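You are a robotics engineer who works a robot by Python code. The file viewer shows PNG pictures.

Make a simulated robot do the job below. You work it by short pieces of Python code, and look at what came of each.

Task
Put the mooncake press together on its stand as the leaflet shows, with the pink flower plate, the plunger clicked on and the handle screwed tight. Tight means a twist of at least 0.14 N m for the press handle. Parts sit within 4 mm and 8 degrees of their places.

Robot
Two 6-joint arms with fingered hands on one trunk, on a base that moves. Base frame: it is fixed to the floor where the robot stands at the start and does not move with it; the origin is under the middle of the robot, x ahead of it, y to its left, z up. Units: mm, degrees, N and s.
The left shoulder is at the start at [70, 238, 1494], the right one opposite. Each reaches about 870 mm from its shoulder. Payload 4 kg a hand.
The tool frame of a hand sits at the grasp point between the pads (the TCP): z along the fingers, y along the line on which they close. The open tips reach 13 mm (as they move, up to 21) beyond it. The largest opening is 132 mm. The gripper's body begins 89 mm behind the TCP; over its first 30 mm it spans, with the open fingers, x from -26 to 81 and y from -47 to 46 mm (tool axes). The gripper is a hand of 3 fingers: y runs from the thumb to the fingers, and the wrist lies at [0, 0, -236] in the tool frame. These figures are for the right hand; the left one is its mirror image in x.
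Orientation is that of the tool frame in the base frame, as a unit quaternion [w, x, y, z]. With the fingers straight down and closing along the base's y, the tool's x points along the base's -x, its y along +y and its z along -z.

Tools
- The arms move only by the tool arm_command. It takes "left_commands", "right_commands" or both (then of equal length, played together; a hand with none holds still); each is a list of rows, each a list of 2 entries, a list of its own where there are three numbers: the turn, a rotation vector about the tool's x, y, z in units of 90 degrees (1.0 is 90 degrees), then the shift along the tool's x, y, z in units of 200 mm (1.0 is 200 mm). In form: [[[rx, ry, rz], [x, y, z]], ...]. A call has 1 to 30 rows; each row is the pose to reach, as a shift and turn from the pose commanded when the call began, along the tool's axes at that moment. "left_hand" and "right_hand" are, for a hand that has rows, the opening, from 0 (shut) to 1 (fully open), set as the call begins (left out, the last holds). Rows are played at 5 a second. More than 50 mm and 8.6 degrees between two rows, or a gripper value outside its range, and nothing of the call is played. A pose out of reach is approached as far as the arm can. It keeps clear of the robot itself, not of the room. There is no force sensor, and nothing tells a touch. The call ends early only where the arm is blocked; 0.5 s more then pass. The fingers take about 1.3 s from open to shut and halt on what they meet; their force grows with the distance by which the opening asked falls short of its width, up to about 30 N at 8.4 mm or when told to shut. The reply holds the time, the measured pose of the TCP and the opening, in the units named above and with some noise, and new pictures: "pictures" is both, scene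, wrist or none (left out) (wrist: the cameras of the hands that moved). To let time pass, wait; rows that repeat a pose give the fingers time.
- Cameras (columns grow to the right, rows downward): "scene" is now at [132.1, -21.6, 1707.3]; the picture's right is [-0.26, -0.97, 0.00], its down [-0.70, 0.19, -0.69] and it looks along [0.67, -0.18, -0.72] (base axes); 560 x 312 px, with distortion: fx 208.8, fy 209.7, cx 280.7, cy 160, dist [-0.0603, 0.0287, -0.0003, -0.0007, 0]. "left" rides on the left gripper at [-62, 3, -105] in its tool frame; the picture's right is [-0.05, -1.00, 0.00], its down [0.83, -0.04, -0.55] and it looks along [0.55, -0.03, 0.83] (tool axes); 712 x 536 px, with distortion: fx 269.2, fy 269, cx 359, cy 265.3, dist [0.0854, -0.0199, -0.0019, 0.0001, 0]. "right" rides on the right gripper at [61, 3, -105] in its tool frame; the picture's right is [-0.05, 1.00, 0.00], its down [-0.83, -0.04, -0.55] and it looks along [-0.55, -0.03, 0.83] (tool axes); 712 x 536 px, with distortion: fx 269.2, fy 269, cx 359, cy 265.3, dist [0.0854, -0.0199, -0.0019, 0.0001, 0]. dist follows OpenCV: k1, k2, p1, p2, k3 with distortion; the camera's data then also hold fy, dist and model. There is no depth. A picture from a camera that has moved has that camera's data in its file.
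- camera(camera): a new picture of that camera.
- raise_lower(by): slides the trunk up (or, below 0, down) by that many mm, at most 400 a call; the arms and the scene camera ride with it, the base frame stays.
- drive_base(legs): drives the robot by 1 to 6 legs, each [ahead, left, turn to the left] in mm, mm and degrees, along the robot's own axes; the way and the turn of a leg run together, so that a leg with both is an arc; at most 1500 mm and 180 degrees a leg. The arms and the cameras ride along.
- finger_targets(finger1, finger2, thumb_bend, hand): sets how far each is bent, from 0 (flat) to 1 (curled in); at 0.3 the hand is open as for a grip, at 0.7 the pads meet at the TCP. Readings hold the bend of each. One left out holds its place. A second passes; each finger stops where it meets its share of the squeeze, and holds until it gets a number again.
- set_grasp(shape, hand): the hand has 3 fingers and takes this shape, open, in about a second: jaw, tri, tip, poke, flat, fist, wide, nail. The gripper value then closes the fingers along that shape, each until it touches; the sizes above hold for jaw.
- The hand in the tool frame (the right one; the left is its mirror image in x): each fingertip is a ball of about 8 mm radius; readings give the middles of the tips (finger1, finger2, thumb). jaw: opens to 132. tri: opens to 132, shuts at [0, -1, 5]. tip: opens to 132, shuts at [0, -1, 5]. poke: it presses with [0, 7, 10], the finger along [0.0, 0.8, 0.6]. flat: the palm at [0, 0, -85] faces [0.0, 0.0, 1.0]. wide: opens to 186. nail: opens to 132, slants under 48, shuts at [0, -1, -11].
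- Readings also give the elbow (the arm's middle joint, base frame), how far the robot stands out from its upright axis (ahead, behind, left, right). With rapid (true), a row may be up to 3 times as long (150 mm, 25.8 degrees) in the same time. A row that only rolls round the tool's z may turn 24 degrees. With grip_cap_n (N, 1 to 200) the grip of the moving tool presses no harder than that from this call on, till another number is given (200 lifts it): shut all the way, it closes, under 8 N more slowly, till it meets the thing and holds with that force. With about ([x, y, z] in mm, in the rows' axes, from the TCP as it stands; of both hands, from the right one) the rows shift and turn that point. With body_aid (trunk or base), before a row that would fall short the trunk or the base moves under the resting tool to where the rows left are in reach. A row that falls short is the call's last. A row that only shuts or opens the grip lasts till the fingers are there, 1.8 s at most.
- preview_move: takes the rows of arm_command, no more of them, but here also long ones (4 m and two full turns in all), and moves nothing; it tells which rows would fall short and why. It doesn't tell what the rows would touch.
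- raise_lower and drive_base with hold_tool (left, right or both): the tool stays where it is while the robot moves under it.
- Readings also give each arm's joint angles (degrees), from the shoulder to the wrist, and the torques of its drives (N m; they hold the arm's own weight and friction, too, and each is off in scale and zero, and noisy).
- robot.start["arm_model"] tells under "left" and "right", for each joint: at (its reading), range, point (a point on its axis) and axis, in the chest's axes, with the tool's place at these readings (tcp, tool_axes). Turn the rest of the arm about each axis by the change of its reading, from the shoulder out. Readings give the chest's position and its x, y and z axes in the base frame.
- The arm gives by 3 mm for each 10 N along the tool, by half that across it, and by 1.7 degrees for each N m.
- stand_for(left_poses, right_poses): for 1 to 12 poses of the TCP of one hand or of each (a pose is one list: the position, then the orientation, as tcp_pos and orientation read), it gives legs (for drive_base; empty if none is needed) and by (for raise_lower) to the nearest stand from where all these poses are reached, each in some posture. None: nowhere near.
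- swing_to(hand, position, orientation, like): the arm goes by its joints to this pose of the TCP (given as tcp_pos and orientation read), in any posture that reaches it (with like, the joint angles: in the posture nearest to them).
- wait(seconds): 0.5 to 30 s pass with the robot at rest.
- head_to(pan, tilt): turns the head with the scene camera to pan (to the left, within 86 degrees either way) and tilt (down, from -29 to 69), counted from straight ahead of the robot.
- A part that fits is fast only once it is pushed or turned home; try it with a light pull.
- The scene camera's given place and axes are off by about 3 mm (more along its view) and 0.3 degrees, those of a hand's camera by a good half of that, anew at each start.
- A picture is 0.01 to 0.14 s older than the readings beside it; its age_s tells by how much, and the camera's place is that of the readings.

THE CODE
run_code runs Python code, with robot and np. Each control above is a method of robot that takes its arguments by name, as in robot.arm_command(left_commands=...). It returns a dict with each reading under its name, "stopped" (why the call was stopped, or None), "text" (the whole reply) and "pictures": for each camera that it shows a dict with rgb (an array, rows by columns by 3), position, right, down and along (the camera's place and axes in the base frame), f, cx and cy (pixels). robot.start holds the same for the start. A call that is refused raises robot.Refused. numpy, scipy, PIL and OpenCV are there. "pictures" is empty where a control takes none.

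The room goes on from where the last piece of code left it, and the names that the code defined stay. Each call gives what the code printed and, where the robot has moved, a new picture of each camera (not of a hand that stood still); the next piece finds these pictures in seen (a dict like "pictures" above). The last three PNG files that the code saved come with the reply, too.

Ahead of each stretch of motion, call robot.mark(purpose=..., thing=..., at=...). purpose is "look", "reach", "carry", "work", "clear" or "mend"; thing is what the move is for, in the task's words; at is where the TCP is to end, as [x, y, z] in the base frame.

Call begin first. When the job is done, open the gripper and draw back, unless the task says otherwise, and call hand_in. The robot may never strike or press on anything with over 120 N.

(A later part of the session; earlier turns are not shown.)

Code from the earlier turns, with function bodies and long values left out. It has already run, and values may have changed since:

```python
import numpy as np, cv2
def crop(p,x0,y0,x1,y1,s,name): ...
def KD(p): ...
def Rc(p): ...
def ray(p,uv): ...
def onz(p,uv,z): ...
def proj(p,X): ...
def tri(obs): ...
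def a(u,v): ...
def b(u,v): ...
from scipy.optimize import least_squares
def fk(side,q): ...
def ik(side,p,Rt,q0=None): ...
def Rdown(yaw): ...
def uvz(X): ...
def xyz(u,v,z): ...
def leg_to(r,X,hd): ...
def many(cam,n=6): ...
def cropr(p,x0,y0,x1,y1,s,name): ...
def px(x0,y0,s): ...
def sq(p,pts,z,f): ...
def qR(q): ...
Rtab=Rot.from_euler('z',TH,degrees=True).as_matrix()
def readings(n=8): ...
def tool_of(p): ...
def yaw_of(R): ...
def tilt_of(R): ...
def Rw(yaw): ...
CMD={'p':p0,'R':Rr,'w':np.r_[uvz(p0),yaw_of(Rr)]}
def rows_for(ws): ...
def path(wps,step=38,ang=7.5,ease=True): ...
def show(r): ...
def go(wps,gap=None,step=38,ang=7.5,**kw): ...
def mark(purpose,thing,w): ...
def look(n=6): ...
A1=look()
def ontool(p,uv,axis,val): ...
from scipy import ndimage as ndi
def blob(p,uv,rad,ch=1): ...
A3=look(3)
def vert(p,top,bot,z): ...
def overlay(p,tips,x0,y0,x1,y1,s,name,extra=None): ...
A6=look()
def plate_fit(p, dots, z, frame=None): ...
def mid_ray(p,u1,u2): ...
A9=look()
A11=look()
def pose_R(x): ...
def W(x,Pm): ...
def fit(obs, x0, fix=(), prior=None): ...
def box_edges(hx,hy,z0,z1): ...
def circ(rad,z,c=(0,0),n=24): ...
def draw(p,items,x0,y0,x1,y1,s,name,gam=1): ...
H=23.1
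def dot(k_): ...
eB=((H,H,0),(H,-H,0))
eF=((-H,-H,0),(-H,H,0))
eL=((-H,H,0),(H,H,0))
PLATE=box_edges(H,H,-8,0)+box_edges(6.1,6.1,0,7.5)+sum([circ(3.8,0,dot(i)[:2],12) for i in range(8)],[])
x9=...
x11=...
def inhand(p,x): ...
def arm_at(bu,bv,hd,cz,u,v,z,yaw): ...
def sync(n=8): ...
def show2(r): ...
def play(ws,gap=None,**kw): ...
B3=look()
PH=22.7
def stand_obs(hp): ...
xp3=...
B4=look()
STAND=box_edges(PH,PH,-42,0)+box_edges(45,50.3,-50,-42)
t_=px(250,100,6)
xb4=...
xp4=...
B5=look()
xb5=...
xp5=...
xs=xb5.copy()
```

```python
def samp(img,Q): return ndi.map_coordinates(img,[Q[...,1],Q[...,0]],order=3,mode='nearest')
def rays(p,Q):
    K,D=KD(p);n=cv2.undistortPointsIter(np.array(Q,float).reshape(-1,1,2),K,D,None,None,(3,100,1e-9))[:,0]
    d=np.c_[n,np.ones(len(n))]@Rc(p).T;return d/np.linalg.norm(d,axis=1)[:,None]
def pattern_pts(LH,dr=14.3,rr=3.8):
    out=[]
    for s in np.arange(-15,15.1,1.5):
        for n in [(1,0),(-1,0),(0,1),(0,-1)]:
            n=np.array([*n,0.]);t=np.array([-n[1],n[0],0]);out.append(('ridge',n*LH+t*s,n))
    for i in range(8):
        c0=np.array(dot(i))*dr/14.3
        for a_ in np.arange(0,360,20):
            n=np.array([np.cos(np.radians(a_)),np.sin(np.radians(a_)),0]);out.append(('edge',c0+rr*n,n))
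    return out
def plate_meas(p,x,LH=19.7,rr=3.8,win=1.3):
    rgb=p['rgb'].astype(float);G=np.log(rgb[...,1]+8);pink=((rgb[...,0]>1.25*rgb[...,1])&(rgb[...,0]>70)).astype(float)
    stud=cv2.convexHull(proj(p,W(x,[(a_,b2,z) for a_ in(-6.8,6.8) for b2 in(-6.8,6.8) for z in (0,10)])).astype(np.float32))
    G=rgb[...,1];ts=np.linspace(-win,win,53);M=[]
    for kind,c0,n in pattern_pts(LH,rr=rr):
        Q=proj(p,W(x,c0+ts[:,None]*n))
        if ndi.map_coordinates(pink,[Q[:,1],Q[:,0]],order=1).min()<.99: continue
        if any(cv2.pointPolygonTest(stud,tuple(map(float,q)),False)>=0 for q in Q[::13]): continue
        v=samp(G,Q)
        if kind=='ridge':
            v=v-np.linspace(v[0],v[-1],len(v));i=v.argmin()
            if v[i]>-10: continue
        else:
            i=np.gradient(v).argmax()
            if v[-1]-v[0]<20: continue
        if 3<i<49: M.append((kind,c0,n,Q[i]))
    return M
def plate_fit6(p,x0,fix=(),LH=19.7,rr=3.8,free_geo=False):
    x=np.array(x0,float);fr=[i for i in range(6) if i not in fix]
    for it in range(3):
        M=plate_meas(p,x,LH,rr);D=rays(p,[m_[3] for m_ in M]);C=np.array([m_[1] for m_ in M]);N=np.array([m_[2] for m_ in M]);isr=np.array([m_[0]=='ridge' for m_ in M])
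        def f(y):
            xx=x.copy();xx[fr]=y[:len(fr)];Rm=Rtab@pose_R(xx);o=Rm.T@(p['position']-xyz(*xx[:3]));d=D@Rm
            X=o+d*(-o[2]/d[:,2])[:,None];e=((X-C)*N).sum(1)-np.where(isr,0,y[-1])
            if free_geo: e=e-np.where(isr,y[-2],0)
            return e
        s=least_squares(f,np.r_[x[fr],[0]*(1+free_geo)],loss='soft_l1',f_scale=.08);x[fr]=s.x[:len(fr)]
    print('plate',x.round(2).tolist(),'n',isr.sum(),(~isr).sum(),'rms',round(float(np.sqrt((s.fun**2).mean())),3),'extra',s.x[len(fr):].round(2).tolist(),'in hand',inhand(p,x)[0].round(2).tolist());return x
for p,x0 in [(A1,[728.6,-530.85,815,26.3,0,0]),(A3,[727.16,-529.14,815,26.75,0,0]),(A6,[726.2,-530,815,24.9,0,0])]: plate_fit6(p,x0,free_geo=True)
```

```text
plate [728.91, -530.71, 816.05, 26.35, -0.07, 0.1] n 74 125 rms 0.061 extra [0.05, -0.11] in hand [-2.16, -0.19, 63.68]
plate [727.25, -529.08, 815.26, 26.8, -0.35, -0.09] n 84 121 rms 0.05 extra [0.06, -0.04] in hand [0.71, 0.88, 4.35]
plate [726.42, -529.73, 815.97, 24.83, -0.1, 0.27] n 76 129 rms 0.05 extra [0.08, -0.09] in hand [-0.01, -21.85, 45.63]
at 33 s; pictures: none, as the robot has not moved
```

```python
LH=19.76
for nm,p,x0 in [('A9',A9,x9),('A11',A11,x11),('B3',B3,xp3),('B4',B4,xp4),('B5',B5,xp5)]:
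    x0=x0.copy();print(nm);x=plate_fit6(p,x0,LH=LH)
xp5b=x
print(xb5, xp5b-xb5)
```

```text
A9
plate [726.84, -529.96, 816.49, 25.31, -0.14, 0.52] n 33 36 rms 0.124 extra [-0.0] in hand [0.61, -1.31, -5.42]
A11
plate [724.52, -530.12, 833.02, 36.68, -1.29, -1.63] n 33 24 rms 0.034 extra [-0.04] in hand [0.62, -1.18, -4.07]
B3
plate [761.49, -747.19, 877.96, 1.83, 0.35, -1.78] n 33 24 rms 0.036 extra [-0.03] in hand [0.64, -1.28, -3.87]
B4
plate [758.75, -747.96, 864.89, 1.91, 0.25, -1.85] n 31 24 rms 0.036 extra [-0.04] in hand [0.58, -1.26, -3.98]
B5
plate [761.24, -748.48, 860.33, 1.88, -0.88, 0.07] n 32 25 rms 0.043 extra [-0.04] in hand [0.55, -1.28, -4.81]
[ 759.7 -748.1  849.6   -0.1    0.     0. ] [ 1.5 -0.4 10.7  1.9 -0.9  0.1]
at 33 s; pictures: none, as the robot has not moved
```

```python
mark('work','pink flower plate',(759.2,-750.3,850.5))
r=play([np.array(w) for w in [(759.6,-750.4,854.5,-13),(758.9,-750.3,854.5,-13.7),(759,-750.3,852.5,-13.7),(759.1,-750.3,850.5,-13.7)]])
B6=look()
def edge_meas(p,x,edges,win=2.0,stepmm=2.0,ch=None,minc=6):
    G=p['rgb'].astype(float).mean(2) if ch is None else ch;obs=[]
    for (A,B),sg in edges:
        A=np.array(A,float);B=np.array(B,float);n=max(2,int(np.linalg.norm(B-A)/stepmm))
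        for t in np.linspace(0,1,n):
            c0=A+(B-A)*t;q0,q1=proj(p,W(x,[c0,c0+(B-A)*.01]));tt=(q1-q0)/np.linalg.norm(q1-q0);nn=np.array([-tt[1],tt[0]])
            ts=np.linspace(-win,win,41);Q=q0+ts[:,None]*nn;v=np.mean([samp(G,Q+tt*s) for s in(-1,0,1)],0);gv=np.gradient(v,ts)
            gv=np.abs(gv) if sg==0 else gv*sg;i=gv.argmax()
            if 1<i<39 and gv[i]>minc: obs.append((p,'l',(A,B),Q[i]))
    return obs
x=xp5b.copy();x[:3]+=uvz(B6['t']-B5['t']);x[3]+=yaw_of(B6['R'])-yaw_of(B5['R']);xp6=plate_fit6(B6,x,LH=LH)
draw(B6,[(xb5,STAND,(0,255,255))],240,100,490,320,6,'a.png',gam=.8)
```

```text
stop None | t 34.1 tcp [ 758.9 -747.2  854.5] yaw -13.8 tilt [0.4 0.1] cmd [ 759.1 -750.3  850.5  -13.7] gap 4.2
  tips [[-12.0, 3.7, -11.9], [11.8, 8.9, -11.3], [-0.3, -14.7, -14.1]] bend [0.76, 0.74, 0.56] q [9.5, -4.8, 0.0, 79.4, -4.8, -88.4, 84.4] tau [2.69, -0.33, -0.76, 2.23, 0.22, -0.11, -0.02]
  !! left joints allow a turn about the tool's z of: [250.0, -80.0]
look tcp [ 760.6 -748.   854.7] yaw -13.73 tilt [0.39, 0.01]
plate [759.52, -749.12, 859.58, 0.78, -0.37, -0.04] n 35 27 rms 0.047 extra [-0.02] in hand [0.72, -1.34, -4.85]
at 34 s; pictures: scene, a.png
```

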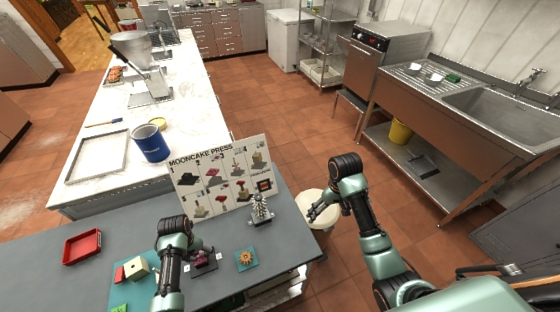

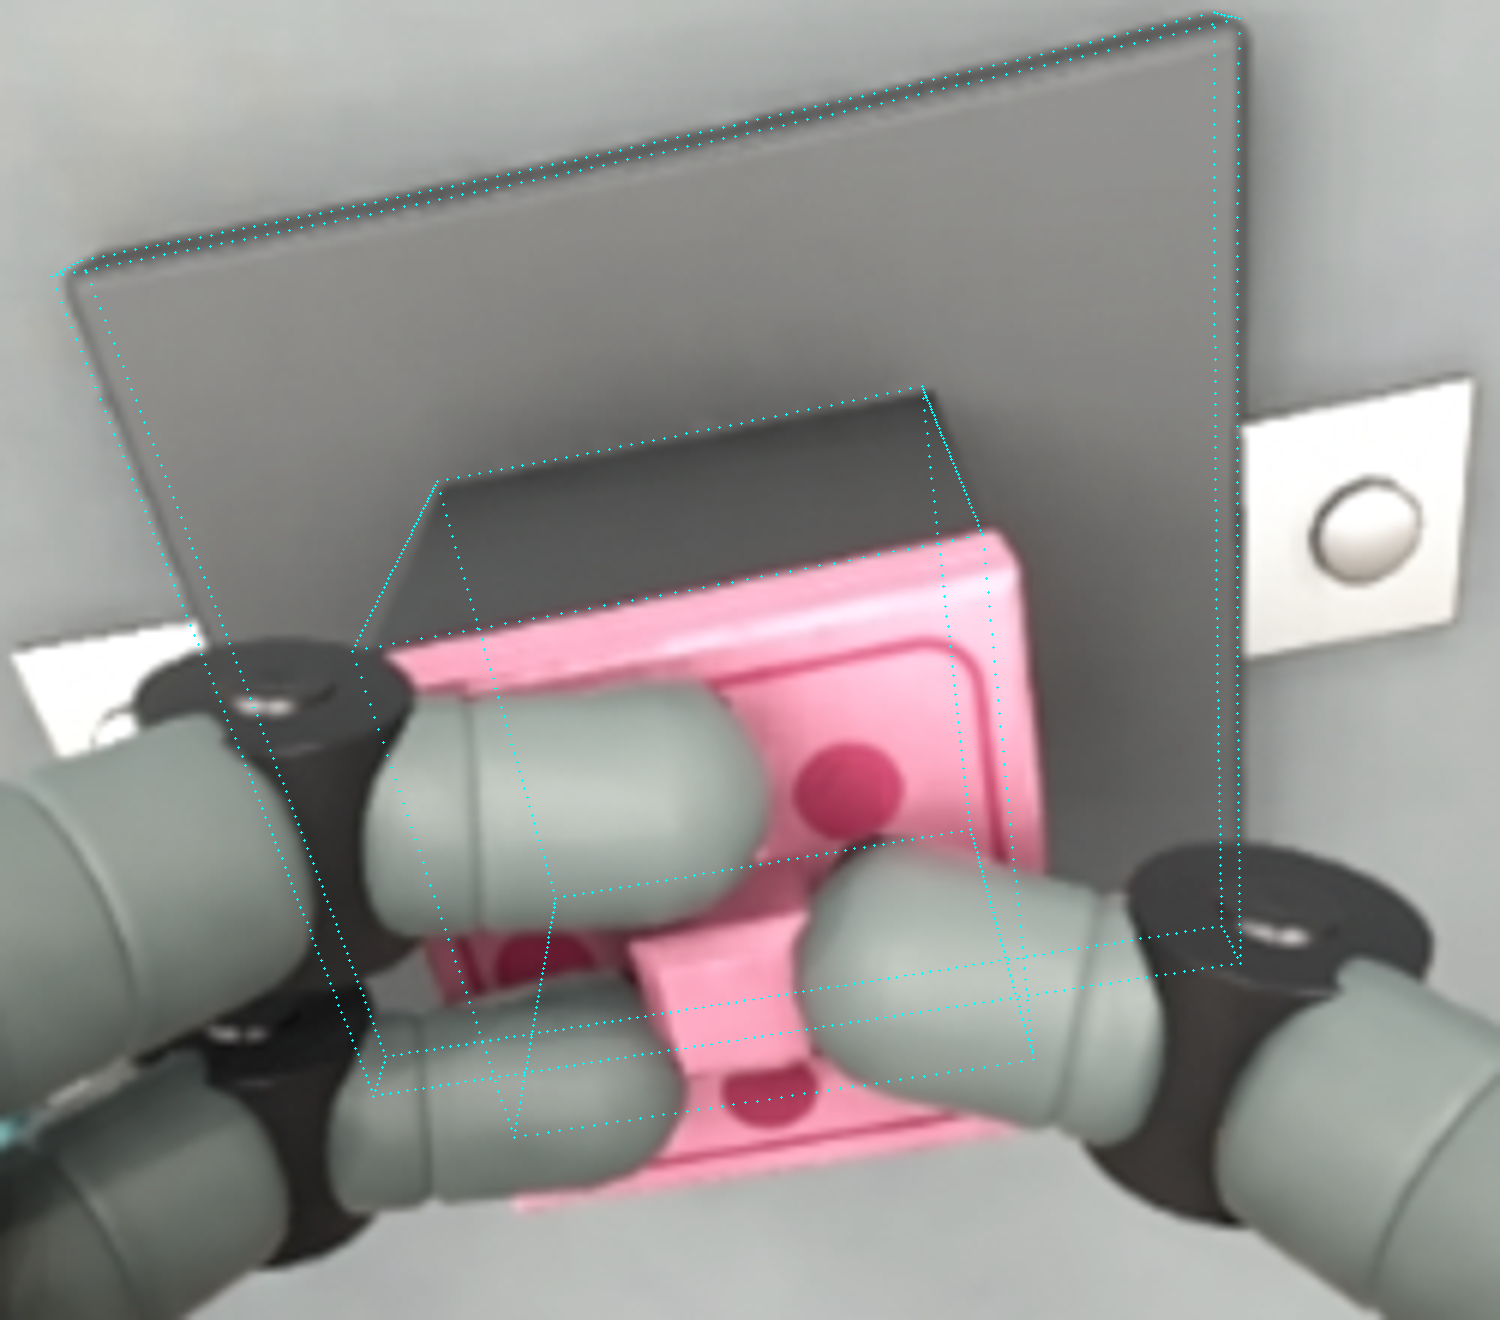

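```python
mark('clear','pink flower plate',(759,-748,895))
r=play([np.array([759.1,-750.3,856.5,-13.7])])
r=play([CMD['w']]*2,gap=30,grip_cap_n=200)
r=go([(759.1,-750,875,-13),(759,-742,905,-10)],step=20)
B7=look()
crop(B7,260,90,500,300,6,'a.png')
```

```text
stop None | t 34.7 tcp [ 760.3 -747.6  855.3] yaw -13.8 tilt [0.2 0.2] cmd [ 759.1 -750.3  856.5  -13.7] gap 3.1
  tips [[-12.0, 3.7, -11.9], [11.8, 8.9, -11.3], [0.1, -14.9, -11.5]] bend [0.76, 0.74, 0.56] q [9.2, -5.0, 0.0, 80.1, -5.0, -89.0, 84.4] tau [5.27, -1.46, -0.6, 6.88, 0.09, -0.67, -0.02]
  !! left joints allow a turn about the tool's z of: [250.0, -80.0]
stop None | t 37.4 tcp [ 758.2 -750.8  856.1] yaw -13.8 tilt [ 0.1 -0. ] cmd [ 759.1 -750.3  856.5  -13.7] gap 28.3
  tips [[-11.5, 20.1, -11.6], [12.1, 22.4, -11.4], [0.1, -27.7, -9.9]] bend [0.67, 0.67, 0.46] q [9.0, -5.1, 0.0, 80.2, -4.9, -89.0, 84.4] tau [6.85, 1.64, -0.68, 8.14, -2.0, -0.1, -0.04]
  !! left joints allow a turn about the tool's z of: [250.0, -80.0]
stop None | t 38.6 tcp [ 758.5 -737.8  903.3] yaw -10.0 tilt [0.3 0. ] cmd [ 759. -742.  905.  -10.] gap 28.8
  tips [[-12.3, 23.5, -10.7], [12.0, 22.7, -11.1], [-0.4, -24.0, -12.2]] bend [0.66, 0.66, 0.5] q [8.6, -4.2, 0.0, 89.6, -4.3, -97.9, 87.2] tau [7.5, -0.64, -0.8, 7.85, 0.0, -0.04, 0.0]
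  !! left joints allow a turn about the tool's z of: [260.0, -80.0]
look tcp [ 760.7 -739.6  902.6] yaw -10.0 tilt [0.13, -0.1]
at 39 s; pictures: scene, left, a.png
```

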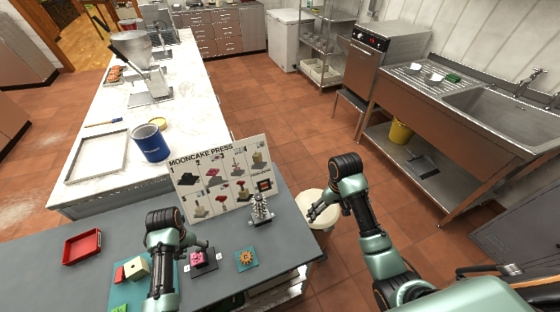

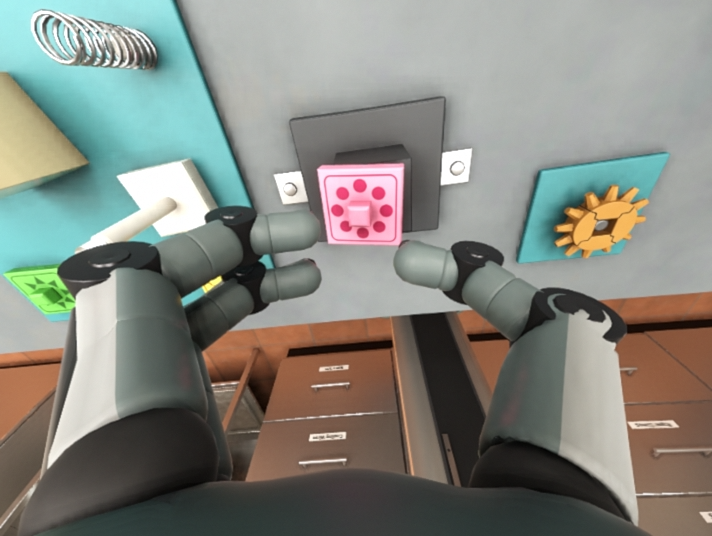

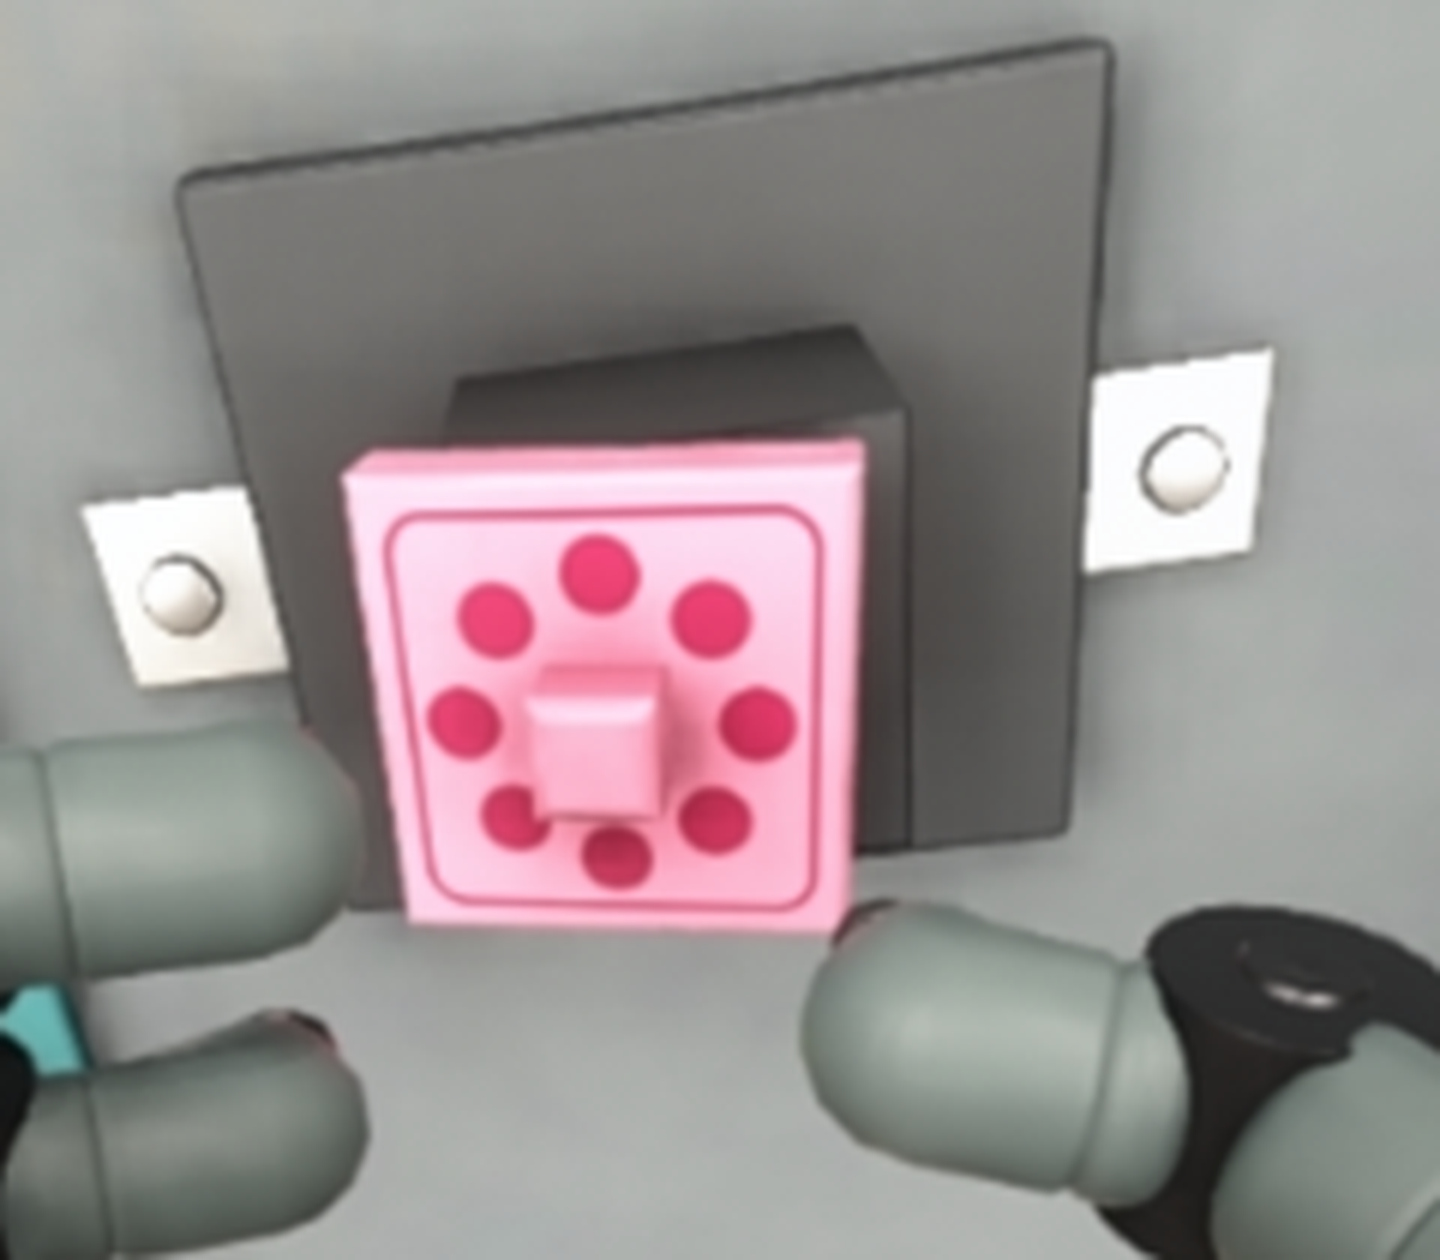

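```python
t_=px(260,90,6)
xb7=fit([(B7,'p',(PH,PH,-42),t_(458,381)),(B7,'p',(PH,-PH,-42),t_(856,325)),(B7,'p',(PH,-PH,0),t_(909,407)),(B7,'p',(-PH,-PH,0),t_(912,847)),(B7,'p',(45,50.3,-42),t_(176,186)),(B7,'p',(45,-50.3,-42),t_(1114,46)),(B7,'p',(-45,-50.3,-42),t_(1069,832))],[760,-749,848,0,0,0],fix=(4,5))
x=fit([(B7,'p',dot(i),t_(*u)) for i,u in [(0,(599,574)),(1,(711,619)),(2,(758,724)),(3,(715,821)),(4,(617,857)),(6,(464,723)),(7,(496,620))]],[758,-742,862,-8,0,0])
xp7=plate_fit6(B7,x,LH=LH);print(xp7-xb7)
S7=many('scene');crop(S7,175,235,235,285,18,'b.png')
draw(B7,[(xb7,STAND[:12]+box_edges(7.8,7.8,0,4),(0,255,255)),(xp7,box_edges(H,H,-10,0)+box_edges(6.1,6.1,0,8),(255,255,0))],300,130,430,260,10,'a.png',gam=1.3)
```

```text
fit [761.13, -749.11, 847.6, -0.05, 0.0, 0.0] rms 0.2 max 0.62
fit [762.27, -740.9, 861.17, -3.48, 0.19, -9.41] rms 0.04 max 0.07
plate [762.32, -740.87, 861.41, -3.5, -0.28, -9.48] n 36 93 rms 0.051 extra [-0.12] in hand [-1.7, -0.95, 41.19]
[ 1.2  8.2 13.8 -3.5 -0.3 -9.5]
at 39 s; pictures: b.png, a.png
```

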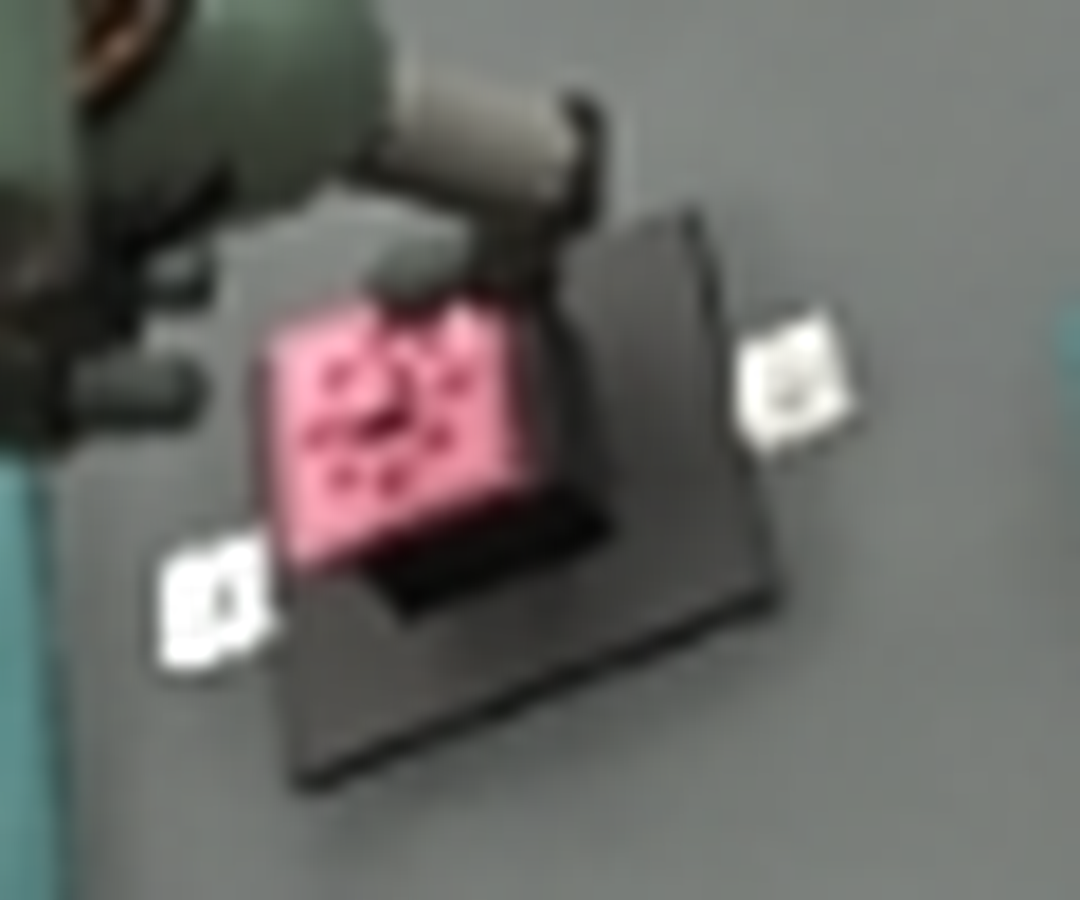

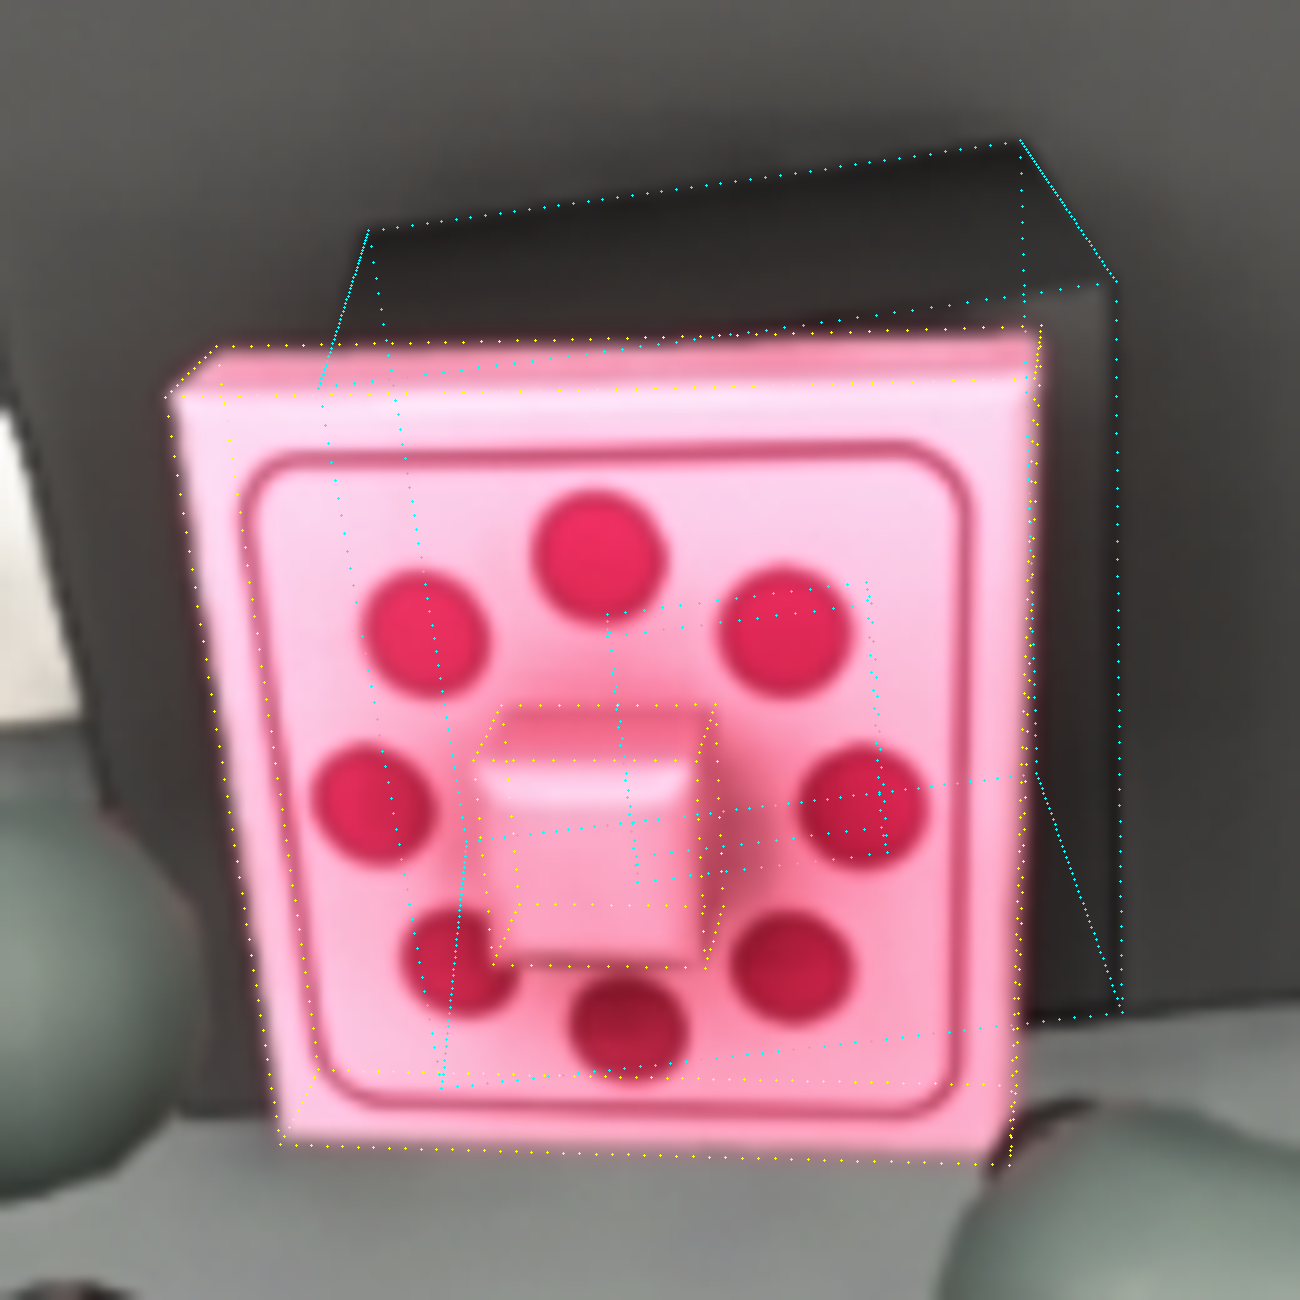

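```python
def rebias(b):
    CMD['w']=CMD['w']+np.array(b,float);CMD['p']=xyz(*CMD['w'][:3]);CMD['R']=Rw(CMD['w'][3])
rebias([.7,2.5,-1.4,0])
mark('mend','pink flower plate',(759.7,-742.5,855))
r=robot.set_grasp(shape='jaw',hand='left');show(r)
r=go([(759.7,-742.5,890,-2),(759.7,-742.5,872,0),(759.7,-742.5,855,0)],gap=63,step=14,ang=5,grip_cap_n=6)
B8=look()
crop(B8,230,110,510,330,5,'a.png')
```

```text
stop None | t 39.5 tcp [ 758.7 -738.2  902.9] yaw -10.1 tilt [0.1 0.1] cmd [ 759.7 -739.5  903.6  -10. ] gap 125.9
  tips [[-11.6, 69.9, 5.6], [12.1, 69.9, 5.6], [-0.5, -72.1, 5.5]] bend [0.32, 0.32, 0.32] q [8.6, -4.2, 0.0, 89.4, -4.3, -97.8, 87.2] tau [7.08, -1.14, -0.75, 8.35, 0.0, -0.18, 0.0]
stop None | t 41.5 tcp [ 758.3 -739.4  855. ] yaw -0.0 tilt [-0.1  0.2] cmd [ 759.7 -742.5  855.     0. ] gap 61.3
  tips [[-11.8, 37.4, 5.1], [12.6, 37.6, 5.0], [-0.1, -41.4, 4.2]] bend [0.52, 0.52, 0.51] q [9.1, -4.1, 0.0, 80.2, -4.2, -89.3, 98.1] tau [6.6, -0.58, -0.94, 8.43, 0.0, -0.19, -0.01]
  !! left joints allow a turn about the tool's z of: [270.0, -70.0]
look tcp [ 758.1 -741.5  856.4] yaw 0.14 tilt [-0.17, 0.12]
at 41 s; pictures: scene, left, a.png
```

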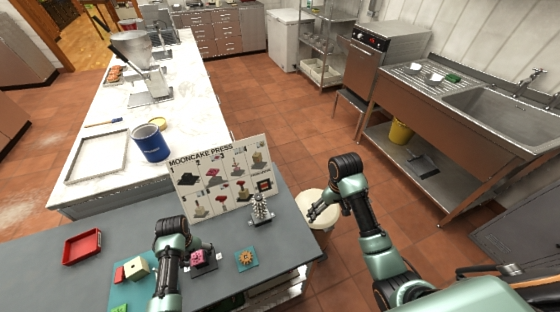

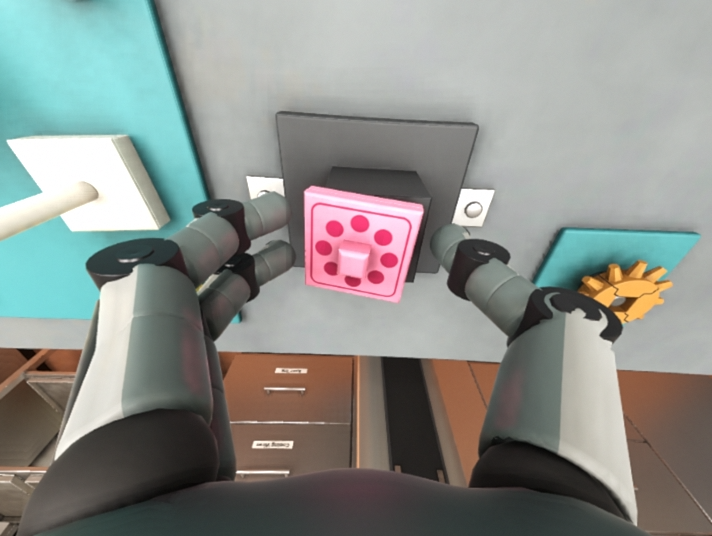

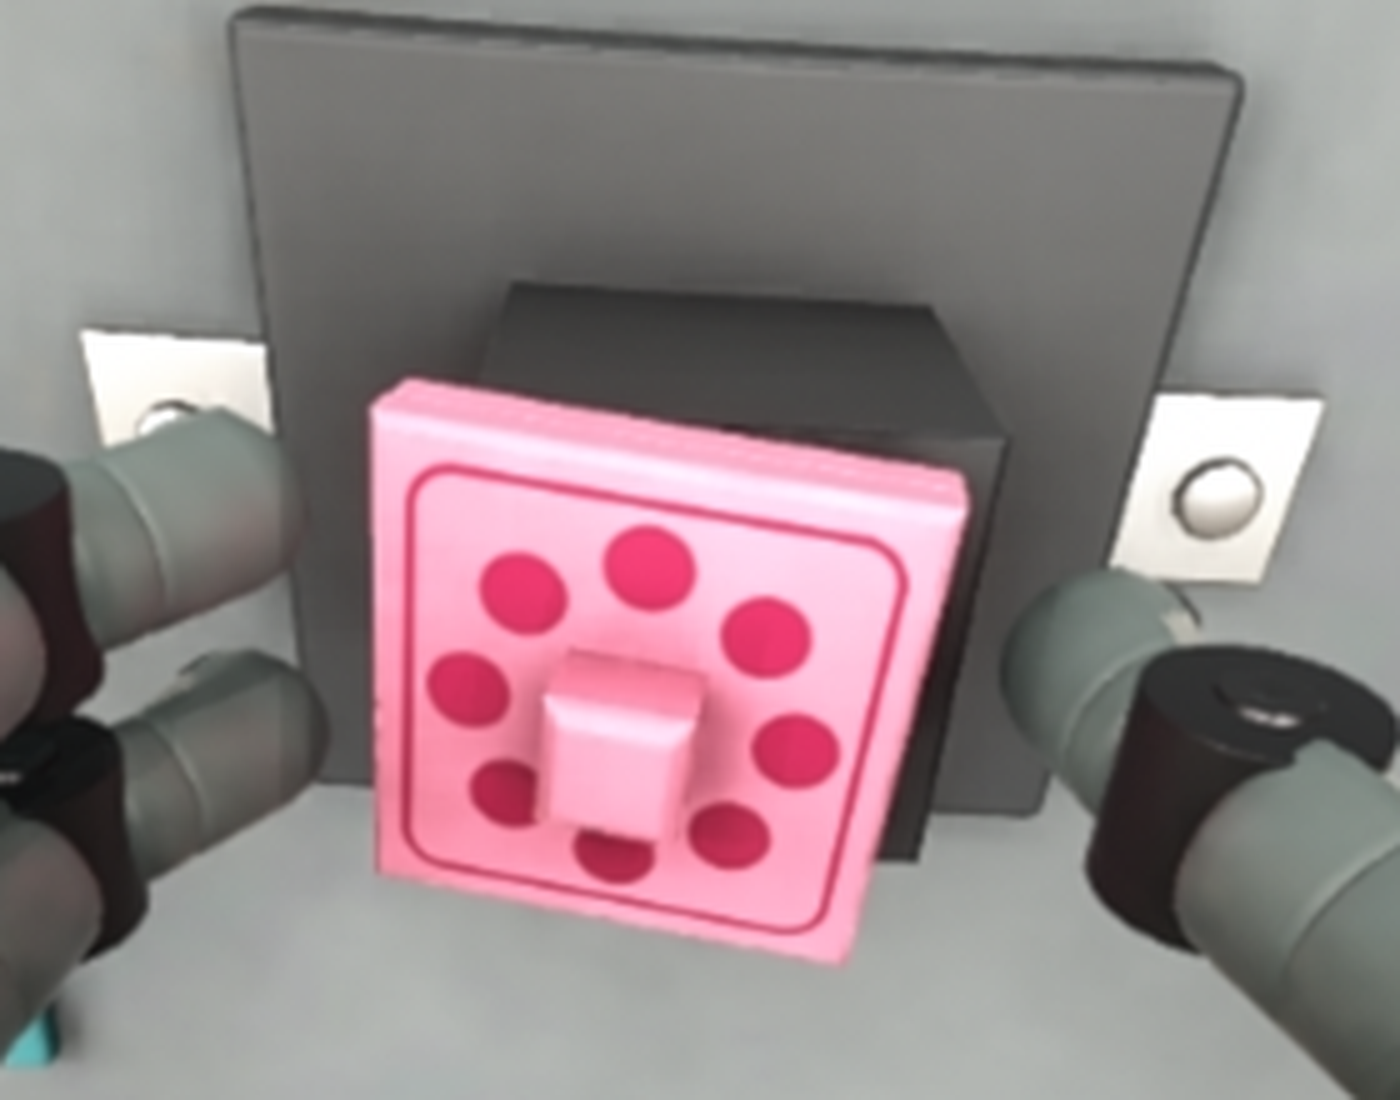

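```python
t_=px(230,110,5)
xb8=fit([(B8,'p',(PH,PH,-42),t_(512,283)),(B8,'p',(PH,-PH,-42),t_(931,307)),(B8,'p',(PH,-PH,0),t_(1007,438)),(B8,'p',(-PH,-PH,0),t_(920,862)),(B8,'p',(45,50.3,-42),t_(228,19)),(B8,'p',(45,-50.3,-42),t_(1245,78)),(B8,'p',(-45,-50.3,-42),t_(1040,816))],[760,-749,848,0,0,0],fix=(4,5))
x=fit([(B8,'p',dot(i),t_(*u)) for i,u in [(0,(650,567)),(1,(765,637)),(2,(795,751)),(3,(729,835)),(6,(468,690)),(7,(523,593))]],xp7)
xp8=plate_fit6(B8,x,LH=LH);print(xp8-xb8,'post in hand',inhand(B8,xb8)[0])
print('finger inner',ontool(B8,t_(308,505),2,3),ontool(B8,t_(329,730),2,3),'thumb',ontool(B8,t_(1002,670),2,3))
```

```text
fit [758.69, -748.25, 850.42, 0.05, 0.0, 0.0] rms 0.27 max 0.92
fit [759.84, -740.03, 863.48, -3.51, 0.35, -9.09] rms 0.09 max 0.2
plate [759.79, -740.04, 863.53, -3.45, -0.17, -9.54] n 62 106 rms 0.05 extra [-0.06] in hand [-1.64, 1.5, -7.11]
[ 1.1  8.2 13.1 -3.5 -0.2 -9.5] post in hand [-0.6 -6.7  6. ]
finger inner [-15.4  29.7   3. ] [ 7.1 29.8  3. ] thumb [ -2.6 -32.5   3. ]
at 41 s; pictures: none, as the robot has not moved
```

```python
mark('mend','pink flower plate',(759,-748.5,855))
r=play([np.array([759.7-.7*s,-742.5-6.2*s,855,0]) for s in (.3,.7,1,1,1,1)],gap=45,grip_cap_n=6)
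B9=look()
crop(B9,230,110,510,330,5,'a.png')
```

```text
stop None | t 43.3 tcp [ 758.3 -748.9  854.2] yaw -0.0 tilt [-0.1  0.2] cmd [ 759.  -748.7  855.     0. ] gap 44.8
  tips [[-12.4, 31.8, 4.5], [12.5, 31.0, 6.1], [0.4, -32.1, 4.2]] bend [0.56, 0.56, 0.56] q [9.2, -5.1, 0.0, 79.8, -5.2, -89.1, 98.3] tau [6.97, -0.57, -0.71, 8.41, 0.06, -0.12, -0.01]
  !! left joints allow a turn about the tool's z of: [270.0, -70.0]
look tcp [ 758.3 -748.1  855.6] yaw 0.07 tilt [-0.17, 0.11]
at 43 s; pictures: scene, left, a.png
```

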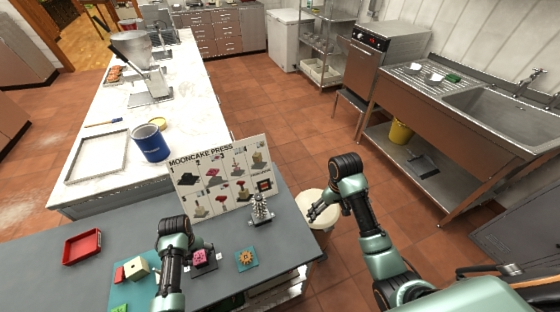

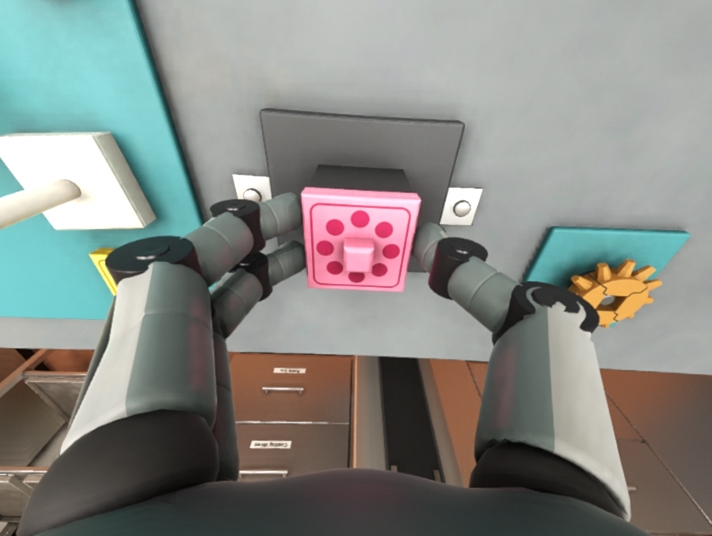

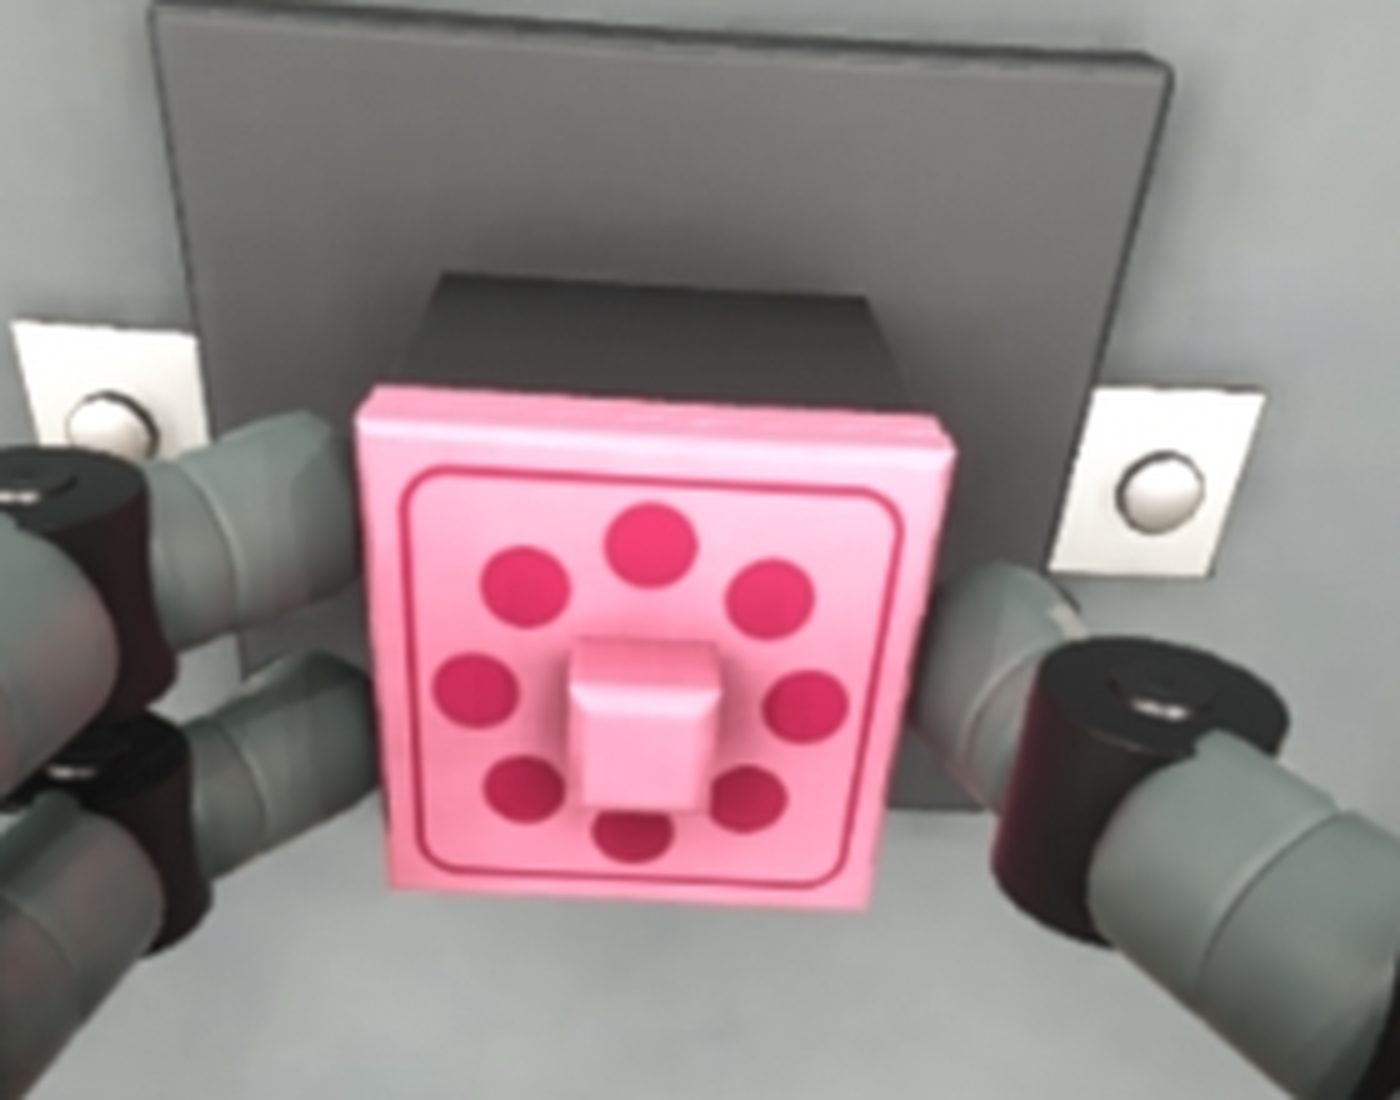

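```python
xb9=fit([(B9,'p',(PH,PH,-42),t_(444,272)),(B9,'p',(PH,-PH,-42),t_(865,296)),(B9,'l',((PH,PH,0),(PH,PH,-42)),t_(398,378)),(B9,'l',((PH,-PH,0),(PH,-PH,-42)),t_(915,405)),(B9,'p',(45,50.3,-42),t_(149,6)),(B9,'p',(45,-50.3,-42),t_(1174,67)),(B9,'l',((-45,50.3,-42),(-45,-50.3,-42)),t_(930,809))],[760,-749,848,0,0,0],fix=(4,5))
x=fit([(B9,'p',dot(i),t_(*u)) for i,u in [(0,(650,545)),(1,(769,599)),(2,(805,707)),(6,(476,690)),(7,(525,587))]],xp8)
xp9=plate_fit6(B9,x,LH=LH);print(xp9-xb9,'post in hand',inhand(B9,xb9)[0])
draw(B9,[(xb9,STAND[:12],(0,255,255)),(xp9,box_edges(H,H,-10,0),(255,255,0))],290,155,435,300,9,'a.png',gam=1)
```

```text
fit [759.52, -747.7, 850.22, 0.11, 0.0, 0.0] rms 0.25 max 0.48
fit [760.77, -747.51, 860.4, -0.05, 0.52, -0.26] rms 0.05 max 0.12
plate [760.87, -747.52, 860.64, -0.14, -0.26, 0.02] n 65 117 rms 0.046 extra [-0.05] in hand [-2.58, 0.62, -5.01]
[ 1.3  0.2 10.4 -0.3 -0.3  0. ] post in hand [-1.3  0.4  5.4]
at 43 s; pictures: a.png
```

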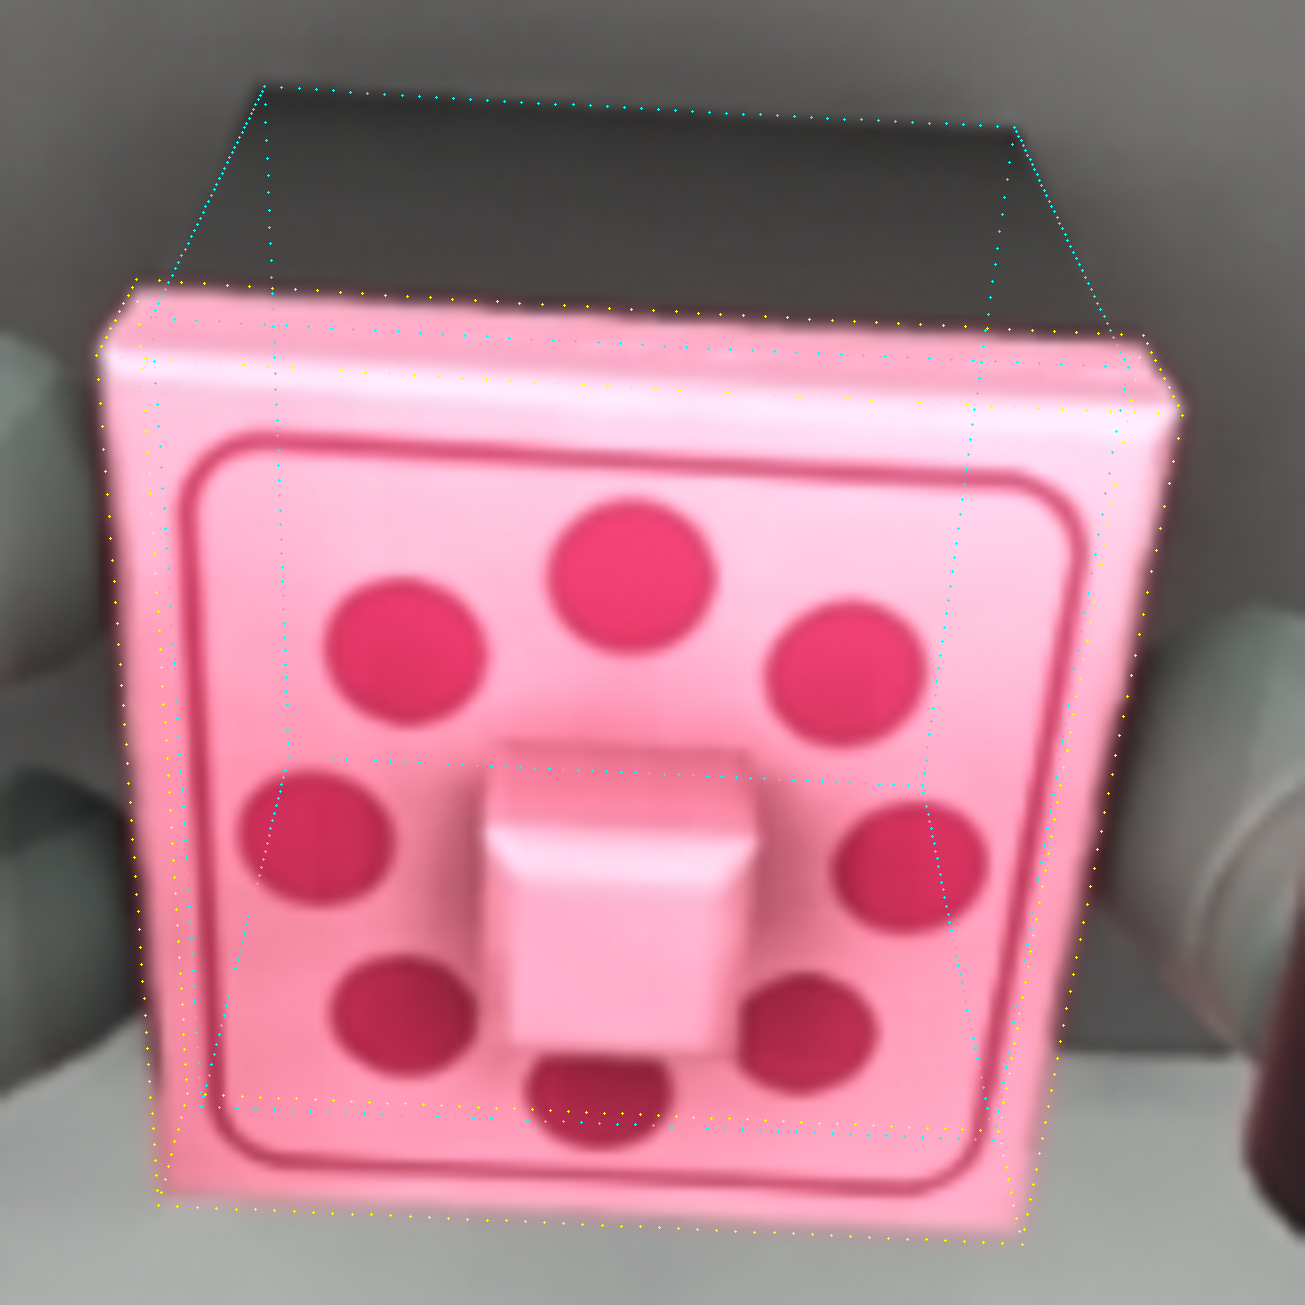

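```python
mark('clear','pink flower plate',(759,-745,900))
r=play([np.array([759,-748.7,z,0]) for z in (855,855,858,870)],gap=64)
mark('reach','plunger',(764,-603,819))
r=go([(760,-735,905,1),(762,-680,925,3),(764,-615,920,5.5),(764,-603,895,5.5)],step=30)
C1=look()
crop(C1,250,110,712,330,3,'a.png')
```

```text
stop None | t 45.1 tcp [ 757.8 -748.4  869.7] yaw -0.0 tilt [-0.1  0.2] cmd [ 759.  -748.7  870.     0. ] gap 63.1
  tips [[-11.7, 39.1, 5.1], [11.6, 40.4, 4.2], [0.1, -40.3, 4.3]] bend [0.51, 0.51, 0.51] q [8.9, -5.3, 0.0, 83.0, -5.4, -92.0, 98.0] tau [7.45, -1.18, -0.69, 7.86, 0.05, -0.08, 0.05]
  !! left joints allow a turn about the tool's z of: [270.0, -70.0]
stop None | t 47.1 tcp [ 764.2 -602.2  895.4] yaw 5.2 tilt [-0.2  0.3] cmd [ 764.  -603.   895.     5.5] gap 63.3
  tips [[-11.7, 39.1, 5.1], [11.6, 40.4, 4.2], [0.1, -40.3, 4.3]] bend [0.51, 0.51, 0.51] q [6.7, 17.5, 0.0, 87.5, 17.3, -94.3, 101.8] tau [6.15, 3.34, -0.77, 8.03, -0.1, -0.16, 0.02]
  !! left joints allow a turn about the tool's z of: [270.0, -70.0]
look tcp [ 763.3 -603.4  896.1] yaw 5.27 tilt [-0.03, 0.03]
at 47 s; pictures: scene, left, a.png
```

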